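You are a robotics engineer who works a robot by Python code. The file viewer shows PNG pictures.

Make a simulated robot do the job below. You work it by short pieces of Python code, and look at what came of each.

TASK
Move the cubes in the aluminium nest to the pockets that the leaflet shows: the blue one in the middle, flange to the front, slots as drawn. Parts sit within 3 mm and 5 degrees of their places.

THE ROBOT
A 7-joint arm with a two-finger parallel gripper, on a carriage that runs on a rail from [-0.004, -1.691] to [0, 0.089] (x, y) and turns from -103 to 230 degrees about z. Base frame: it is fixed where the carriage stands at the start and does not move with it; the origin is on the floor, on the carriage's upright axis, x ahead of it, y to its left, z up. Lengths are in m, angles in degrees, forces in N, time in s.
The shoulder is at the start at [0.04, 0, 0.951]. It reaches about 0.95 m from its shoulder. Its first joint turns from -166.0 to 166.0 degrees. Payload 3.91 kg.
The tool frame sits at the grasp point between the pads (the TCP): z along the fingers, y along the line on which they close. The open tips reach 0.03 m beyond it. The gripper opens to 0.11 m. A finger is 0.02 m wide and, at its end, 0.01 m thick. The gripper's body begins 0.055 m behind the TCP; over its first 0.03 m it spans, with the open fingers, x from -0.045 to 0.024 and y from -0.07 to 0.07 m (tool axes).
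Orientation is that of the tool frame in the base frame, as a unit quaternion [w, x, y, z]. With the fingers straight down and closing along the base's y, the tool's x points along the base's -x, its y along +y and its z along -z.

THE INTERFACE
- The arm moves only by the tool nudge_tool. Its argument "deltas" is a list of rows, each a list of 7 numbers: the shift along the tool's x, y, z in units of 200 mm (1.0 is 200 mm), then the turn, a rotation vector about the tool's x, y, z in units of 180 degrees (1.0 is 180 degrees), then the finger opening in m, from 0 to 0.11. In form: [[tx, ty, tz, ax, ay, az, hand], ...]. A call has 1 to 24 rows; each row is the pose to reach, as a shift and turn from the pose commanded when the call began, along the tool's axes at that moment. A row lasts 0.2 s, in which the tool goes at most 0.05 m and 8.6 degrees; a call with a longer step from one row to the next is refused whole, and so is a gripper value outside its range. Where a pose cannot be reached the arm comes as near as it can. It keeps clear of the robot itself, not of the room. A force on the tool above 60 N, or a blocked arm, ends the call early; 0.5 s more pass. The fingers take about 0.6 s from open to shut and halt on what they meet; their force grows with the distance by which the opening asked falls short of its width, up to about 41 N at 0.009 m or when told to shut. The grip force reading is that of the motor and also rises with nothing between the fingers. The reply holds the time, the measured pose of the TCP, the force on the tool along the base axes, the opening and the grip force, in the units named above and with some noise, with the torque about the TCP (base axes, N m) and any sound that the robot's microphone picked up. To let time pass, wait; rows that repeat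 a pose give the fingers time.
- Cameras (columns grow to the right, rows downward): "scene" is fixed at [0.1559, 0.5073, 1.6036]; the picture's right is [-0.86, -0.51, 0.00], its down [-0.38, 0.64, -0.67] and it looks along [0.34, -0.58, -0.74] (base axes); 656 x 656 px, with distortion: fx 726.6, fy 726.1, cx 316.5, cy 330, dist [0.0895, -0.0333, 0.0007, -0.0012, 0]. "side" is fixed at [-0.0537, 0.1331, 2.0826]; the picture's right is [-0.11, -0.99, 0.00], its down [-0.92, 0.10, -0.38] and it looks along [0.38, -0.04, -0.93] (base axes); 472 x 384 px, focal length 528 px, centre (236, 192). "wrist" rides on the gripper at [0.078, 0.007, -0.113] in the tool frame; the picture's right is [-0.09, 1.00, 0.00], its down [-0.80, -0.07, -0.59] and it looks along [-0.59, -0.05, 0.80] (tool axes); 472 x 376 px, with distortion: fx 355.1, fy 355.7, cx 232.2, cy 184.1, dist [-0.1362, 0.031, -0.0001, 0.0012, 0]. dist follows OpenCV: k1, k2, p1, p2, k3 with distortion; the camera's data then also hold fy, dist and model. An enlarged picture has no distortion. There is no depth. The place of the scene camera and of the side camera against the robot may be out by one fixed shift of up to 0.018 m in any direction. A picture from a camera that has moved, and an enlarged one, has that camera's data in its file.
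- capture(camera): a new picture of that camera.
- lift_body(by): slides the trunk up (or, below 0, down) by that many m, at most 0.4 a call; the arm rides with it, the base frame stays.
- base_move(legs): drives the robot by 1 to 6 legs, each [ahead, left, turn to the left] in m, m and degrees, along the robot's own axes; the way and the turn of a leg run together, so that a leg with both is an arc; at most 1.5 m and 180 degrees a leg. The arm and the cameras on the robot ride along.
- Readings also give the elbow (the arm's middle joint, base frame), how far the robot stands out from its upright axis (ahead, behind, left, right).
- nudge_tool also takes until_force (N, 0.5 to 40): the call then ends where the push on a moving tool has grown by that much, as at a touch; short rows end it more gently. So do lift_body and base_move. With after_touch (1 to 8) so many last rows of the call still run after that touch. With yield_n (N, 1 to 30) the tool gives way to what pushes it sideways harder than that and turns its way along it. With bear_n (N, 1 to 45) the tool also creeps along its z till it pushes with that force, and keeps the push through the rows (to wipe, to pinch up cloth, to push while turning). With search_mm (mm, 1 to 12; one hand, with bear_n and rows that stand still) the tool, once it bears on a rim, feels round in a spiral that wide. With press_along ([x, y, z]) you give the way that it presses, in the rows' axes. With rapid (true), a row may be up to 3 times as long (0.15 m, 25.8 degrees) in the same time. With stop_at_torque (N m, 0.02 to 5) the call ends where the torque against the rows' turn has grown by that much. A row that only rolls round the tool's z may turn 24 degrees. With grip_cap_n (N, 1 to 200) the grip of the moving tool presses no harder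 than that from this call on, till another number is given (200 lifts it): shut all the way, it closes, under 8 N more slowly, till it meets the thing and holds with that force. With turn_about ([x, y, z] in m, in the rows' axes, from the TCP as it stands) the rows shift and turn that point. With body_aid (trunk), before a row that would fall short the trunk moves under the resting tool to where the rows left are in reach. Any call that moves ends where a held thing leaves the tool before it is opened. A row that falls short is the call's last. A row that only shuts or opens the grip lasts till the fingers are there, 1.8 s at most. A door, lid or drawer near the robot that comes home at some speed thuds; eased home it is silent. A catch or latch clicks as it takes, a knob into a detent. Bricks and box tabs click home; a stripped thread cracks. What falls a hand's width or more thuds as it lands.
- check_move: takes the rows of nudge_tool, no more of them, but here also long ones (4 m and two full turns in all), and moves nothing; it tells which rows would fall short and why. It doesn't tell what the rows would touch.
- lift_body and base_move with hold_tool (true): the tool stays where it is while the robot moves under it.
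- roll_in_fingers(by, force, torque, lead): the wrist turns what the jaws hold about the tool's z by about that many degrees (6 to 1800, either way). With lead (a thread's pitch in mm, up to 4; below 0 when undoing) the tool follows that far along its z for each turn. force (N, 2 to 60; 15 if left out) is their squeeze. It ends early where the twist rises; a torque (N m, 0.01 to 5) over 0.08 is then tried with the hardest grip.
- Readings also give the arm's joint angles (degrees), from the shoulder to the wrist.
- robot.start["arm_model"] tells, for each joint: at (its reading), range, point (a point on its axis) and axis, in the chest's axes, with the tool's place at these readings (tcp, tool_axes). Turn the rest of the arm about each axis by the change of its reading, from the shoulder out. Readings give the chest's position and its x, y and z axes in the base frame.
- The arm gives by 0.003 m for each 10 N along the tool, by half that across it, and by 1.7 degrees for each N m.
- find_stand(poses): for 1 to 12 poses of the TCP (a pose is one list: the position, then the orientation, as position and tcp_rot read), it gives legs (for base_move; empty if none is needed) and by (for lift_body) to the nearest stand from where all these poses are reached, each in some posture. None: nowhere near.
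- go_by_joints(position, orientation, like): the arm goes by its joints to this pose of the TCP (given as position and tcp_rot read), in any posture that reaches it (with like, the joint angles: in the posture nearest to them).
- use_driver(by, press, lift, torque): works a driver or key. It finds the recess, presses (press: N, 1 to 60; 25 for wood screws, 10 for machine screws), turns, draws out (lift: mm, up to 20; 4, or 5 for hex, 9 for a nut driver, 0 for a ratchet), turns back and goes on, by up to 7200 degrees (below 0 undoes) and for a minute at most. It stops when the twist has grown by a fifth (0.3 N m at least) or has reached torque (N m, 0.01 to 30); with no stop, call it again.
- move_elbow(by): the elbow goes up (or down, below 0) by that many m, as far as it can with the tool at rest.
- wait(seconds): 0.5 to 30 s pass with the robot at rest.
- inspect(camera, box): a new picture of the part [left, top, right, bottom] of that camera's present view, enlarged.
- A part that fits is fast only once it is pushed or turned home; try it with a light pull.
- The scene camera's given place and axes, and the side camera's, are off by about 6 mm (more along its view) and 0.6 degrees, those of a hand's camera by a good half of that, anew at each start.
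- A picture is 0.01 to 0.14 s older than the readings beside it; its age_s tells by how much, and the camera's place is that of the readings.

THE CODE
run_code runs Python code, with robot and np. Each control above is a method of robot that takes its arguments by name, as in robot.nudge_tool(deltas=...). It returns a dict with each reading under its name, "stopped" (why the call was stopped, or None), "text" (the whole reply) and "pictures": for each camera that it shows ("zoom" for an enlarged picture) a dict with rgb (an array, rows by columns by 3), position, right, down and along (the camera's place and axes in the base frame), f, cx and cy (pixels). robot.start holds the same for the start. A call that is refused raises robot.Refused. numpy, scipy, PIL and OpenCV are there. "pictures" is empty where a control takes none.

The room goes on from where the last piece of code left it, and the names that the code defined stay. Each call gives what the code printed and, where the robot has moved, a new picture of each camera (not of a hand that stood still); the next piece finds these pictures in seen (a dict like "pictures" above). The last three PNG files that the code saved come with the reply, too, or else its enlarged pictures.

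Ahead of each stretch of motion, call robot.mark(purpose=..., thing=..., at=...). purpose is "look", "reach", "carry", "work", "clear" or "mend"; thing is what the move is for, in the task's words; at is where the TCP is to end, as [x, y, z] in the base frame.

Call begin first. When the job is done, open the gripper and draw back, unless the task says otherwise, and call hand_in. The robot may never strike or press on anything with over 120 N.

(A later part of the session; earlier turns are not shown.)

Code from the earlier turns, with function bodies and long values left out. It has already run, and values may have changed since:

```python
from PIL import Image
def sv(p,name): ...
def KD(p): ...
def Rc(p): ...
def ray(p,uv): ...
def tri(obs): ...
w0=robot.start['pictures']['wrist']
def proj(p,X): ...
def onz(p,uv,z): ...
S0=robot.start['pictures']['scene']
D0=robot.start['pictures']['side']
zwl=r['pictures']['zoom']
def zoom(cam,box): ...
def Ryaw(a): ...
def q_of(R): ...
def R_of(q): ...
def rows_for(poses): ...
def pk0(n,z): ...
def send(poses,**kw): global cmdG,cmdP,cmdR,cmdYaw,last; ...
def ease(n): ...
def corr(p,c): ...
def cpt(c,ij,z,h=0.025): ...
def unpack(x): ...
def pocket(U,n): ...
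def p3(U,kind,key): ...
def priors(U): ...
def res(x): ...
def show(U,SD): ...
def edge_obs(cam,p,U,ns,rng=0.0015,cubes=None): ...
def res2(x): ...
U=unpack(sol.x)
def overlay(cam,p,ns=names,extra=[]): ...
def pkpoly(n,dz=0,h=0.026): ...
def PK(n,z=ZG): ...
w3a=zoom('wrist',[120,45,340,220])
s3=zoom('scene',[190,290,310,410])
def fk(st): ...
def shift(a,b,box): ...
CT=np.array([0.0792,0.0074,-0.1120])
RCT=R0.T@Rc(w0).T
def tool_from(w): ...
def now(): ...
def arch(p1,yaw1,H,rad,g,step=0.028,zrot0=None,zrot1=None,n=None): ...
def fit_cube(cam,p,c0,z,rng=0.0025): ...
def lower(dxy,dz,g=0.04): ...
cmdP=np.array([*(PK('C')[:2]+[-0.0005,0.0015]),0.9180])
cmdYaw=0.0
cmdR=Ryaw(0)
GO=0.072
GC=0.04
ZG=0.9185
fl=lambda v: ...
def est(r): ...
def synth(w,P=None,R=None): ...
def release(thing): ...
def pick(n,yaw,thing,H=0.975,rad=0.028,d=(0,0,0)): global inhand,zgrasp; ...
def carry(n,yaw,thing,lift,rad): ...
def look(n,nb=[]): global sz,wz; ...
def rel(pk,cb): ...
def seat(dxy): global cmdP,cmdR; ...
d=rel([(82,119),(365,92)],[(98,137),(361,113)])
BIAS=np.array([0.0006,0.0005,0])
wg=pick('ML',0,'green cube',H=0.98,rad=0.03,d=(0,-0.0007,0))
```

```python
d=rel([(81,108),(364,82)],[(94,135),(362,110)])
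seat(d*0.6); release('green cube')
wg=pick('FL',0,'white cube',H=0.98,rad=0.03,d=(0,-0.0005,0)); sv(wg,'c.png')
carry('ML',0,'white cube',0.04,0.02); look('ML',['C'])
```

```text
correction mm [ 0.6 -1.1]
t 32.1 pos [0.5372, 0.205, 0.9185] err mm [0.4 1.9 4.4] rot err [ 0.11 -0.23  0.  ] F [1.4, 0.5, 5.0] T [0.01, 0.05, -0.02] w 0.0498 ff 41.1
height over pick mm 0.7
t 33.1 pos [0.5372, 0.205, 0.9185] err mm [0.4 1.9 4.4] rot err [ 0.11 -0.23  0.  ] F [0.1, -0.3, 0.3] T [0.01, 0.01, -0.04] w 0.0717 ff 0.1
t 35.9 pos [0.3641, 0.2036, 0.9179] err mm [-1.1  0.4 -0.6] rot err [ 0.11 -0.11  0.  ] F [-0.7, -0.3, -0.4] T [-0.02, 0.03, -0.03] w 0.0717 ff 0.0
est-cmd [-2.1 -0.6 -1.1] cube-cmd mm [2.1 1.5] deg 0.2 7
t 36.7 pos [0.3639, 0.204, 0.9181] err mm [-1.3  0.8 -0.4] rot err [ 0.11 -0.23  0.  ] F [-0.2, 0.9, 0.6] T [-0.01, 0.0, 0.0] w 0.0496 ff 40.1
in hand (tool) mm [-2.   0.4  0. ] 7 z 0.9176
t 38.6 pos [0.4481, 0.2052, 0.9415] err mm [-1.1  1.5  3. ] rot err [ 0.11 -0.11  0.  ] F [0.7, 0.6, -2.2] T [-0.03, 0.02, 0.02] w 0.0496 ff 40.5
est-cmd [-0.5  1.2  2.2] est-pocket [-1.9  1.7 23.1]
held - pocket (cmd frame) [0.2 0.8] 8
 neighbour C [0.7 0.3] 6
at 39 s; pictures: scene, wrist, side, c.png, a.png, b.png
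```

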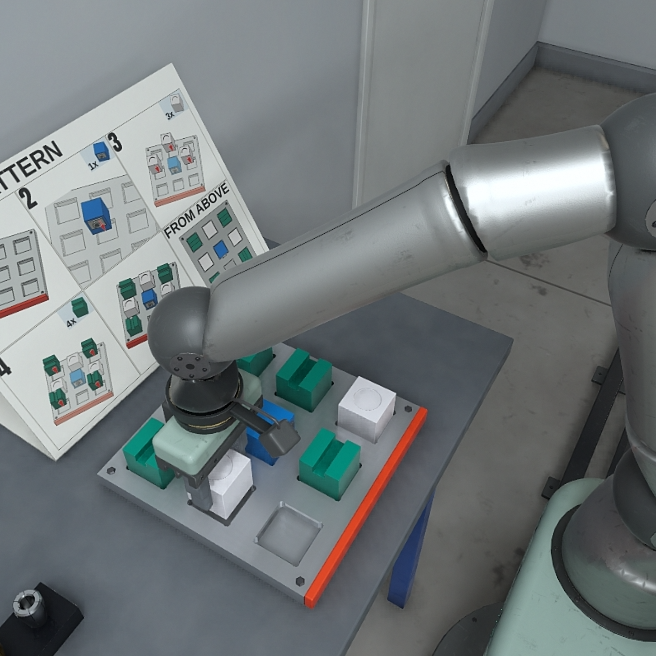

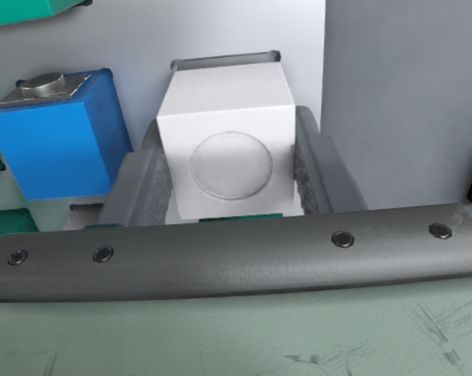

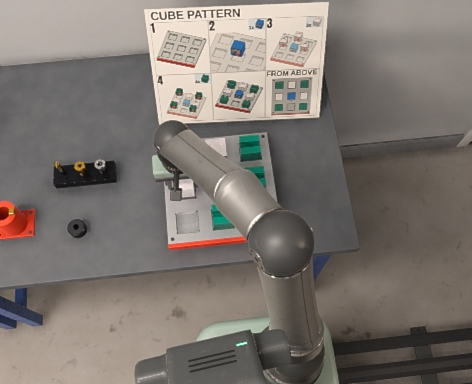

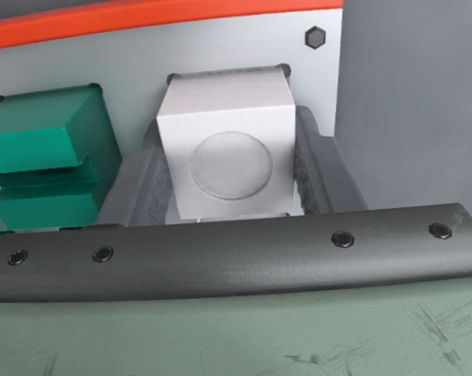

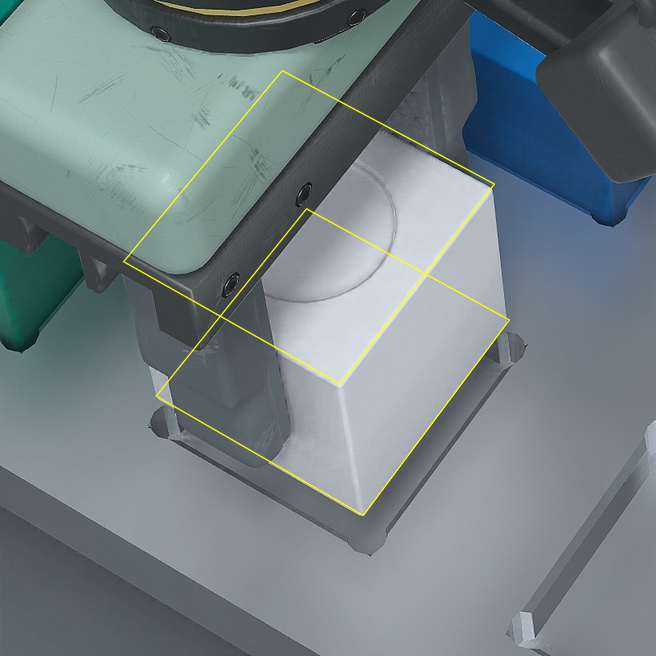

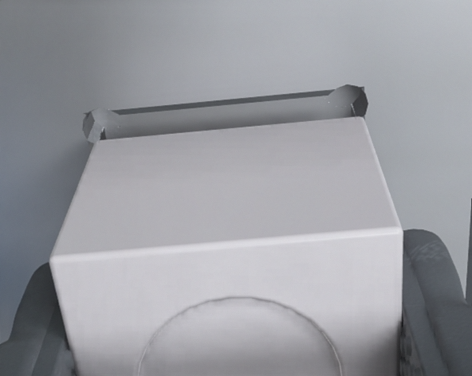

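```python
print('boss end',tri([(corr(s3,U['scene']),(226,421)),(corr(w3a,U['wrist']),(220,63))]),'cube y',U['cubes']['BR'][1])
d=rel([(84,114),(364,87)],[(97,141),(362,116)])
seat(d*0.6); release('white cube')
wg=pick('MR',0,'green cube',H=0.98,rad=0.03,d=(0.0005,0,0)); sv(wg,'c.png')
carry('FL',90,'green cube',0.08,0.04); look('FL',['ML'])
```

```text
boss end (array([0.53461224, 0.06362622, 0.90258047]), [np.float64(0.0006580626306012293), np.float64(0.0006580626306014154)]) cube y 0.0311391253531941
correction mm [ 0.6 -1.1]
STOPPED stopped in row 4: the force on the tool changed by as much as was asked; the commanded pose now lies on the row's line, as far along as the tool got
t 40.4 pos [0.4501, 0.2068, 0.919] err mm [0.5 3.7 5.1] rot err [ 0.   -0.23  0.  ] F [-0.5, 0.3, 0.8] T [-0.02, 0.02, 0.01] w 0.0496 ff 40.4
height over pick mm 0.2
t 41.0 pos [0.4496, 0.2064, 0.9188] err mm [0.1 3.2 1. ] rot err [ 0.   -0.23  0.  ] F [0.2, 0.4, 0.2] T [0.01, 0.02, 0.02] w 0.0716 ff 0.1
t 43.9 pos [0.4505, 0.029, 0.9187] err mm [-1.3 -2.6  0.2] rot err [ 0.   -0.11  0.  ] F [-0.3, -0.1, 0.5] T [0.01, 0.03, -0.01] w 0.0716 ff 0.1
est-cmd [-1.3 -2.3  0.2] cube-cmd mm [0.7 2.5] deg -0.1 8
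t 44.4 pos [0.4512, 0.0318, 0.9187] err mm [-0.6  0.2  0.2] rot err [ 0.11 -0.11  0.  ] F [0.1, 1.4, 0.5] T [0.03, -0.02, -0.02] w 0.0498 ff 40.9
in hand (tool) mm [0.2 0.2 0. ] 8 z 0.9186
t 47.9 pos [0.3632, 0.2042, 0.938] err mm [-2.   0.4 -0.5] rot err [ 0.24  0.24 -0.16] F [-0.5, -0.4, -0.9] T [0.04, 0.0, -0.01] w 0.0499 ff 41.4
est-cmd [-2.   0.3 -1.3] est-pocket [-1.4  1.  18.6]
held - pocket (cmd frame) [0.3 0.3] 7
 neighbour ML [0.6 2.6] 6
at 48 s; pictures: scene, wrist, side, c.png, a.png, b.png
```

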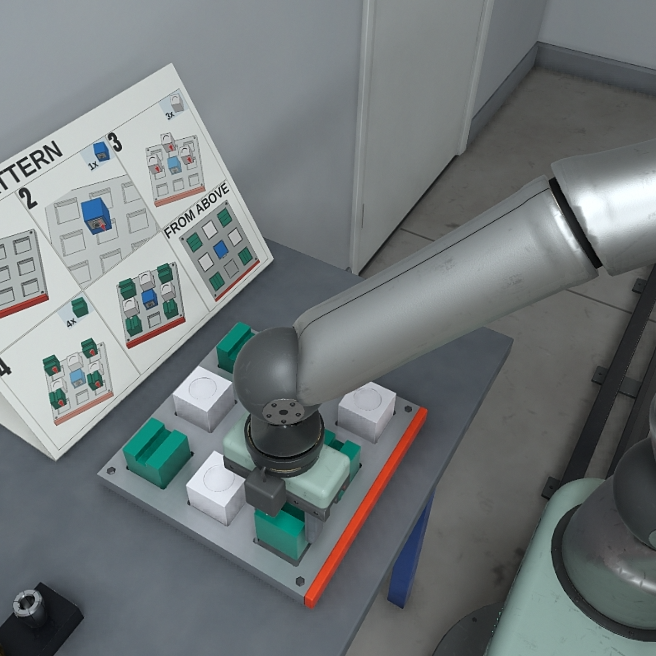

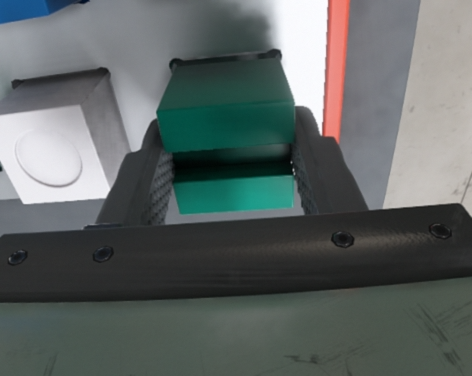

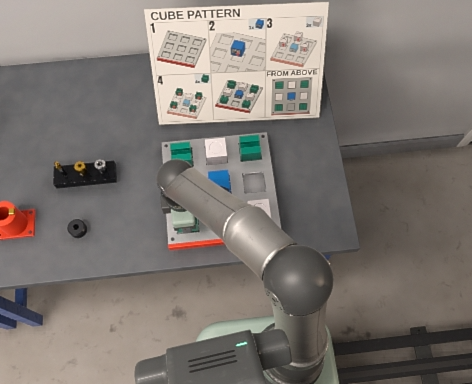

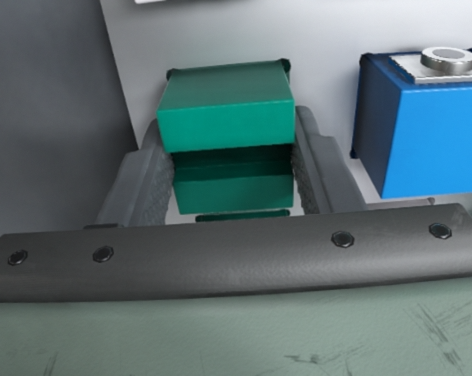

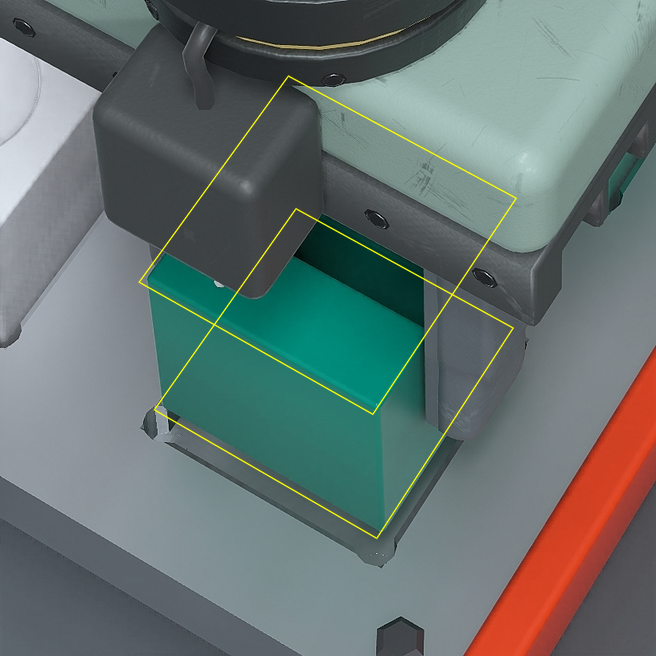

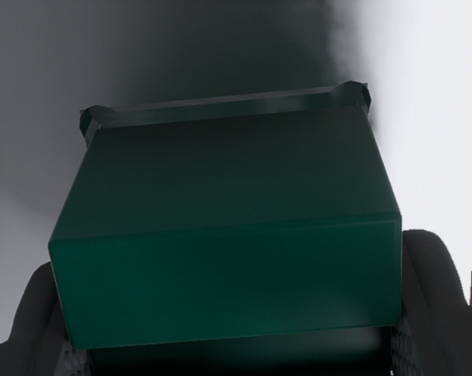

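```python
d=rel([(80,110),(367,83)],[(97,129),(361,104)])
q=corr(sz,U['scene']); zt=U['zt']+0.0186
ds=np.mean([onz(q,a,z)-onz(q,b,z) for a,b,z in [((139,281),(146,277),zt),((373,414),(380,409),zt),((378,538),(384,533),zt-0.05)]],0)[:2]; print(ds)
seat((d+ds)/2); release('green cube')
BIAS=np.array([0.001,0.0015,0])
wg=pick('FR',90,'white cube',H=0.98,rad=0.03,d=(0,0.0007,0)); sv(wg,'c.png')
carry('MR',90,'white cube',0.04,0.02); look('MR',['BR'])
```

```text
correction mm [1.  0.7]
[0.00054633 0.0013926 ]
t 49.0 pos [0.3645, 0.206, 0.9193] err mm [-1.4  1.1  0.9] rot err [ 0.24  0.24 -0.08] F [-0.5, -0.6, 0.2] T [-0.08, -0.06, -0.04] w 0.0499 ff 41.3
height over pick mm 0.0
t 49.6 pos [0.3644, 0.2054, 0.9176] err mm [-1.5  0.5 -0.8] rot err [ 0.16  0.16 -0.08] F [-0.3, -0.3, 0.1] T [0.01, 0.02, -0.01] w 0.0716 ff 0.1
t 52.5 pos [0.3649, 0.034, 0.9192] err mm [-0.7  0.7  0.7] rot err [ 0.24  0.24 -0.08] F [0.0, -1.0, -0.3] T [0.0, 0.01, 0.02] w 0.0716 ff 0.1
est-cmd [ 0.1  0.5 -0.9] cube-cmd mm [-1.7  0.1] deg -0.6 7
t 53.0 pos [0.3651, 0.0353, 0.918] err mm [-0.5  2.  -0.5] rot err [ 0.16  0.32 -0.08] F [-2.3, -0.4, -0.1] T [0.0, 0.03, -0.01] w 0.0496 ff 40.5
in hand (tool) mm [-0.5 -0.1  0. ] 7 z 0.9174
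t 55.1 pos [0.4518, 0.0327, 0.9368] err mm [ 0.1  0.6 -1.7] rot err [ 0.24  0.24 -0.08] F [-0.2, 0.4, -1.6] T [0.0, -0.01, 0.01] w 0.0496 ff 39.8
est-cmd [-0.8  0.8 -1.4] est-pocket [ 0.2  1.8 19.7]
held - pocket (cmd frame) [0.7 0.6] 8
 neighbour BR [0.5 1.2] 6
at 55 s; pictures: scene, wrist, side, c.png, a.png, b.png
```

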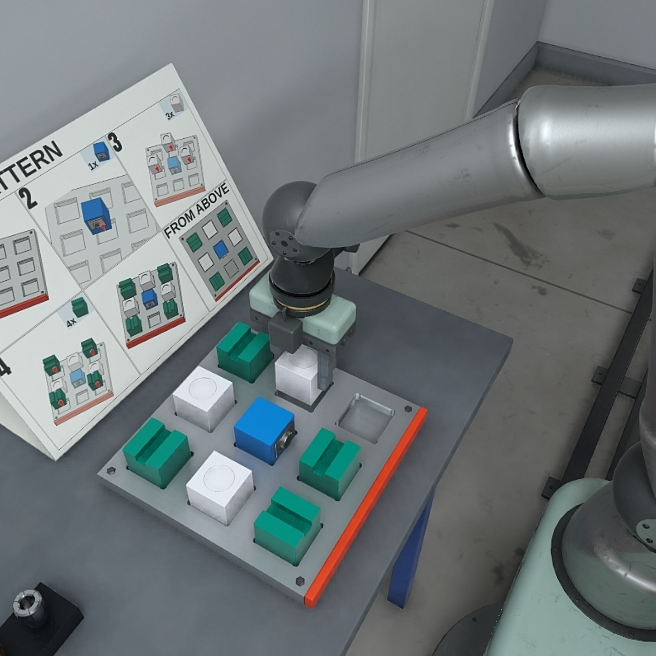

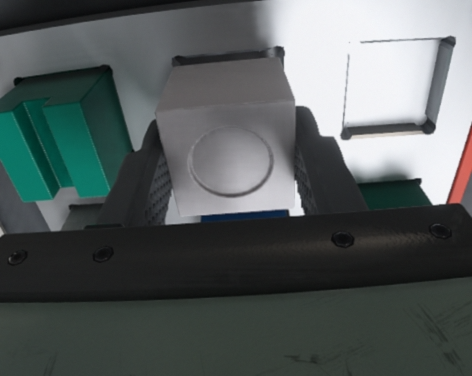

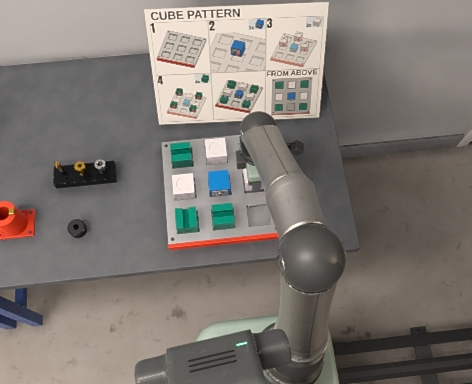

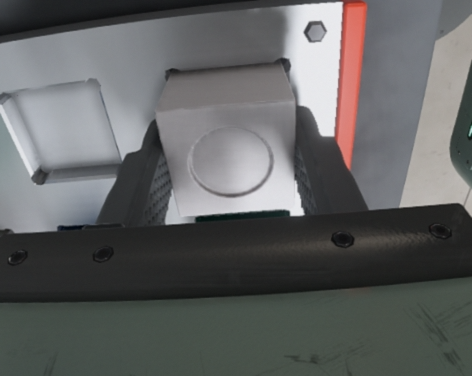

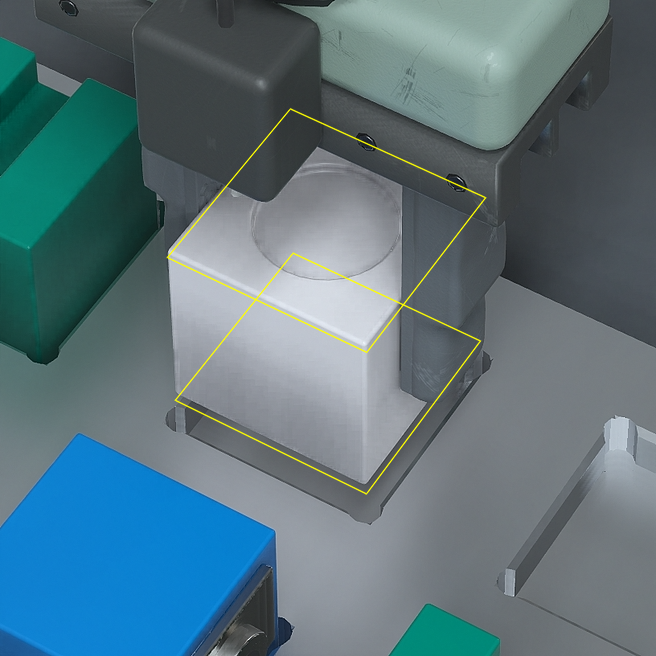

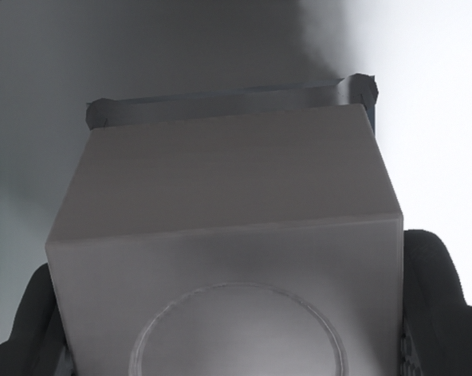

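```python
d=rel([(86,103),(374,76)],[(93,129),(362,104)])
q=corr(sz,U['scene']); zt=U['zt']+0.0197
ds=np.mean([onz(q,a,z)-onz(q,b,z) for a,b,z in [((167,258),(168,251),zt),((366,352),(366,345),zt),((367,494),(366,486),zt-0.05)]],0)[:2]; print(ds)
q=corr(zwl,U['wrist']); P,R=tool_from(w0)
for uv in [(279,95),(215,100),(160,145),(105,232),(70,250),(28,258),(0,290)]:
    o,dd=ray(q,uv); o=R.T@(o-P); dd=R.T@dd; X=o+dd*(0.009-o[0])/dd[0]; print('thick',round((-X[1]-0.055)*1e3,1),'height z',round(ZG-X[2],4))
```

```text
correction mm [-0.6 -0.1]
[-0.00105362  0.00169808]
thick 0.2 height z 0.8894
thick 7.0 height z 0.8894
thick 9.5 height z 0.8985
thick 8.7 height z 0.9147
thick 10.9 height z 0.9174
thick 14.3 height z 0.9182
thick 14.7 height z 0.9232
at 55 s; pictures: none, as the robot has not moved
```

```python
GO=0.068; zgrasp-=0.0005
seat(np.array([-0.0008,0.0006])); release('white cube')
BIAS=np.array([0.0004,0.001,0])
wg=pick('FM',90,'green cube',H=0.982,rad=0.028,d=(0,0.0,0)); sv(wg,'c.png')
carry('FR',0,'green cube',0.05,0.025); look('FR',[])
```

```text
t 56.2 pos [0.4498, 0.033, 0.917] err mm [-1.1  0.3  0.2] rot err [ 0.16  0.16 -0.08] F [0.3, 1.1, -0.3] T [0.02, 0.03, -0.03] w 0.0496 ff 40.1
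height over pick mm -0.1
t 56.8 pos [0.4497, 0.0327, 0.9164] err mm [-1.2  0.  -0.4] rot err [ 0.16  0.16 -0.08] F [0.1, -0.3, 0.9] T [0.0, -0.03, 0.0] w 0.0676 ff 0.0
t 59.4 pos [0.3635, 0.1182, 0.9198] err mm [-1.5  0.1  1.3] rot err [ 0.16  0.16 -0.08] F [-0.7, -1.0, -0.8] T [-0.01, -0.04, 0.0] w 0.0676 ff 0.0
est-cmd [-1.9 -0.3  0.8] cube-cmd mm [1.2 0.9] deg 0.6 8
t 60.0 pos [0.3635, 0.1182, 0.9202] err mm [-1.5  0.1  1.7] rot err [ 0.16  0.16 -0.08] F [1.1, 0.5, 1.3] T [-0.03, -0.03, 0.04] w 0.05 ff 41.3
in hand (tool) mm [-0.3  0.2  0. ] 8 z 0.9197
t 63.8 pos [0.3634, 0.0314, 0.9379] err mm [-1.3 -0.7 -0.6] rot err [0. 0. 0.] F [0.2, -0.3, -2.0] T [0.0, 0.02, -0.03] w 0.05 ff 41.6
est-cmd [-0.5  0.  -0.2] est-pocket [-0.5  1.  18.5]
held - pocket (cmd frame) [0.2 1.3] 8
at 64 s; pictures: scene, wrist, side, c.png, a.png, b.png
```

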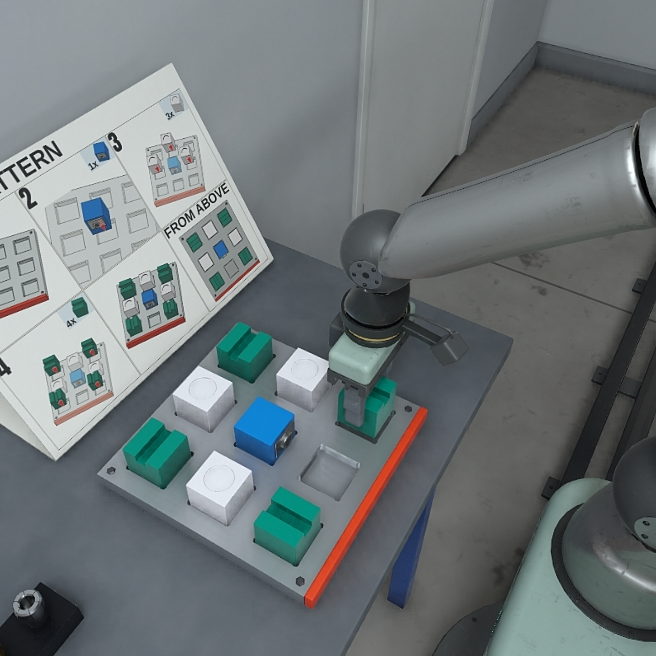

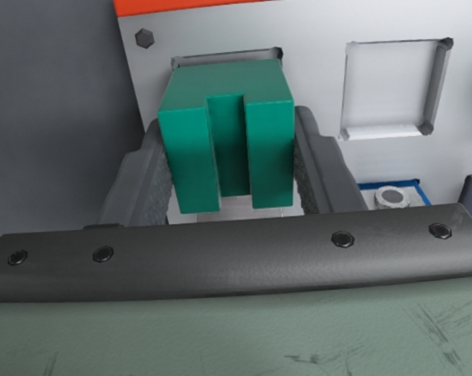

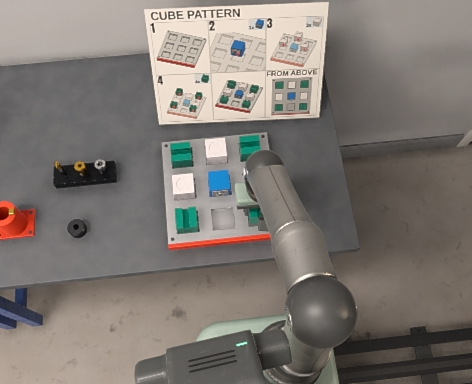

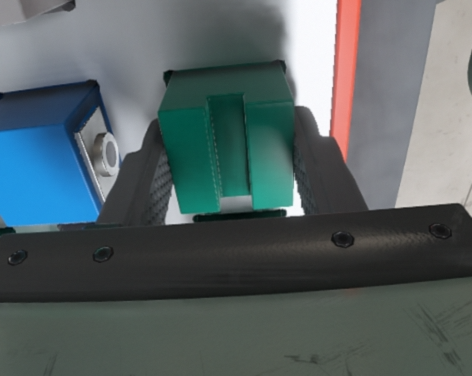

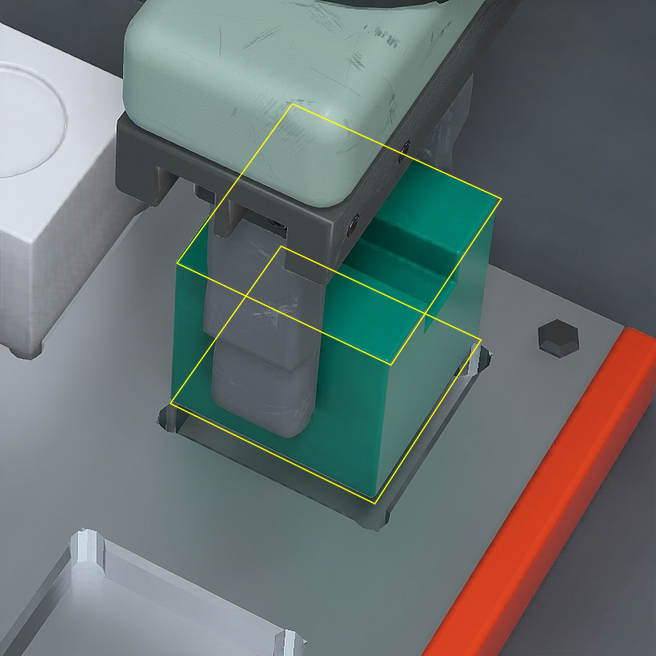

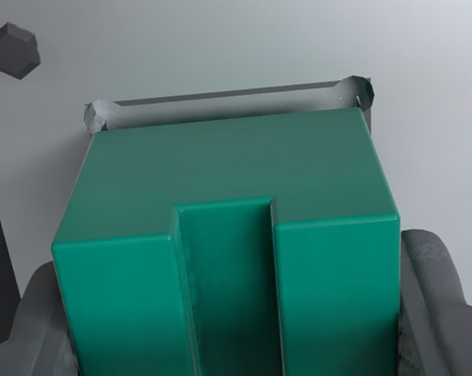

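```python
d=rel([(84,105),(370,78)],[(94,132),(360,107)])
zgrasp-=0.0005
seat(d*0.6)
end=np.array([0.37,-0.08,1.10])
robot.mark(purpose='clear',thing='green cube',at=fl(end))
send([(cmdP.copy(),cmdYaw,0.072)])
p0=cmdP.copy(); c1=p0+[0,0,0.10]; c2=p0+[0,0,0.15]; poses=[]
for s in ease(10):
    p=(1-s)**3*p0+3*s*(1-s)**2*c1+3*s*s*(1-s)*c2+s**3*end
    poses.append((p,0,0.072+0.038*float(np.clip((p[2]-0.985)/0.08,0,1))))
send(poses)
fs=zoom('side',[140,60,335,255]); sv(fs,'a.png')
fc=zoom('scene',[85,290,435,640]); fin=['BL','BM','BR','ML','C','MR','FL','FR']
Image.fromarray(overlay('scene',fc,[],[pkpoly(n,U['zt']-U['zn'],0.025) for n in fin])).save('b.png'); sv(zoom('side',[150,125,295,255]),'c.png')
for n in fin:
    out=[]
    for cam,base,hw in (('scene',S0,60),('side',D0,32)):
        u,v=proj(corr(base,U[cam]),PK(n,0.91))[0]; z=zoom(cam,[u-hw,v-hw,u+hw,v+hw])
        c,k=fit_cube(cam,z,[*PK(n)[:2],0],U['zt']); out.append((cam,((c[:2]-PK(n)[:2])*1e3).round(1).tolist(),round(float(np.degrees(c[2])),1),k))
    print(n,out)
```

```text
correction mm [-0.8  0.2]
STOPPED stopped in row 4: the force on the tool changed by as much as was asked; the commanded pose now lies on the row's line, as far along as the tool got
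t 65.5 pos [0.3627, 0.032, 0.9207] err mm [-1.5 -0.2  2.7] rot err [ 0.   -0.11  0.  ] F [0.3, -0.5, 1.0] T [0.04, -0.05, 0.01] w 0.05 ff 41.1
height over pick mm 0.7
t 66.0 pos [0.3627, 0.0321, 0.9206] err mm [-1.6 -0.1  0.7] rot err [ 0.   -0.11  0.  ] F [0.1, 0.4, -0.2] T [-0.01, -0.03, 0.04] w 0.0719 ff 0.1
t 68.5 pos [0.3683, -0.0793, 1.1005] err mm [-1.7  0.7  0.5] rot err [0.   0.11 0.11] F [0.5, 0.3, 0.0] T [0.02, -0.01, 0.0] w 0.1077 ff 0.0
BL [('scene', [1.7, 0.6], 0.0, 6), ('side', [-0.2, 0.5], -0.1, 8)]
BM [('scene', [0.6, -0.3], 0.0, 8), ('side', [0.7, -0.3], 0.0, 8)]
BR [('scene', [0.8, 0.9], -0.3, 8), ('side', [0.7, 0.7], -0.0, 8)]
ML [('scene', [-0.7, 0.7], 0.0, 8), ('side', [-0.6, 0.8], 0.1, 8)]
C [('scene', [-0.5, 0.7], -0.1, 8), ('side', [-0.3, 0.6], 0.2, 7)]
MR [('scene', [-0.6, -0.8], 0.0, 8), ('side', [-0.5, -0.8], 0.0, 8)]
FL [('scene', [0.2, 0.6], -0.1, 8), ('side', [0.3, 0.5], -0.1, 8)]
FR [('scene', [-0.5, 0.4], 0.1, 8), ('side', [-0.4, 0.4], 0.1, 8)]
at 68 s; pictures: scene, wrist, side, a.png, b.png, c.png
```

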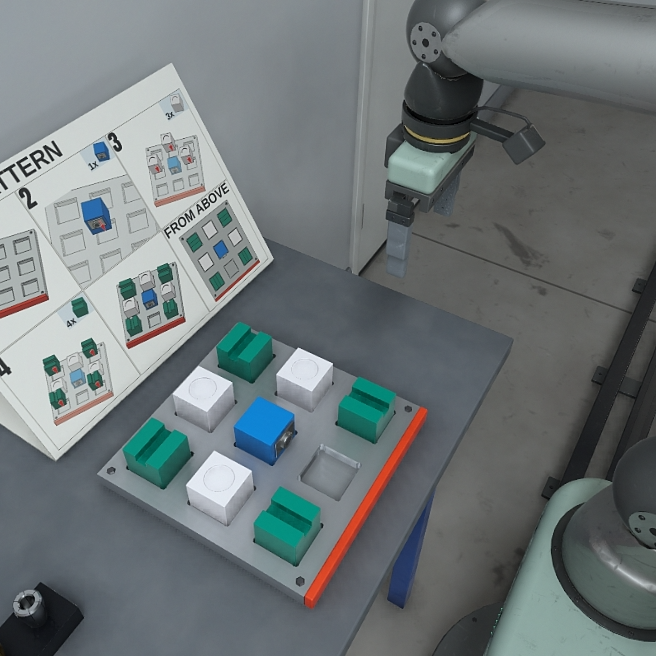

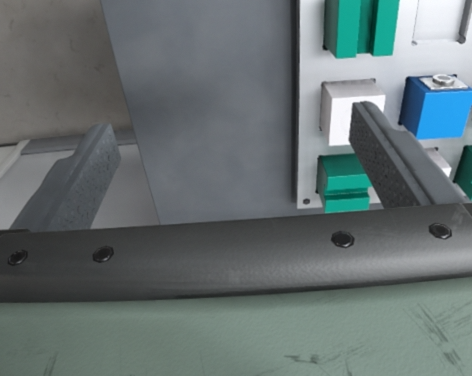

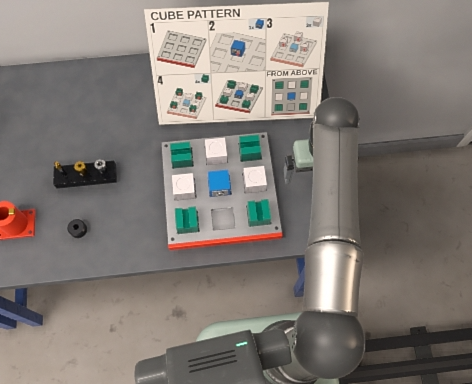

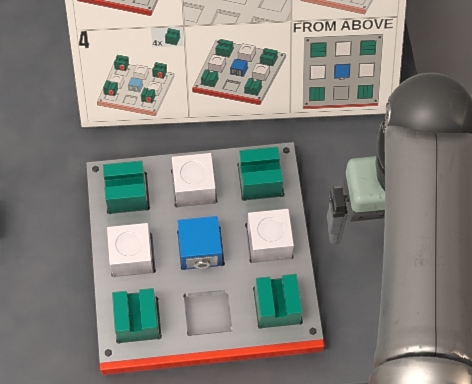

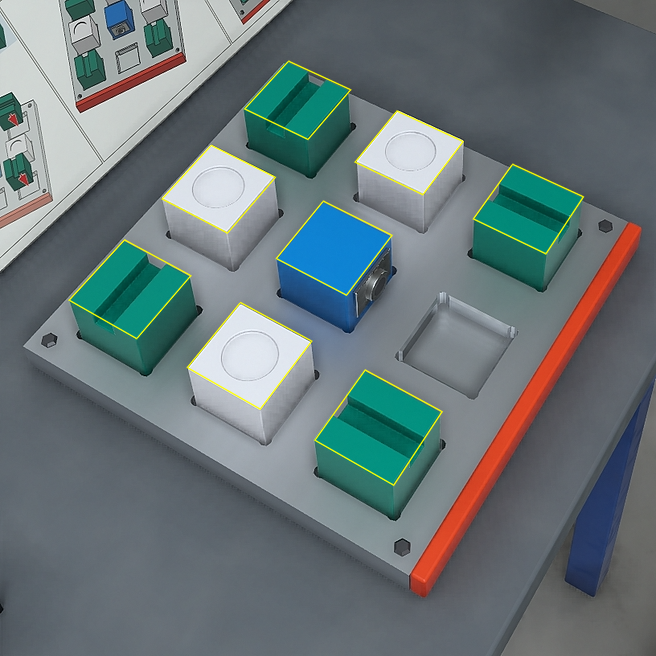

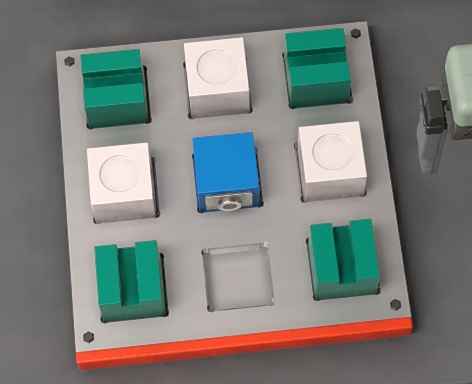

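Request:
hand_in()

```text
Handed in.
```

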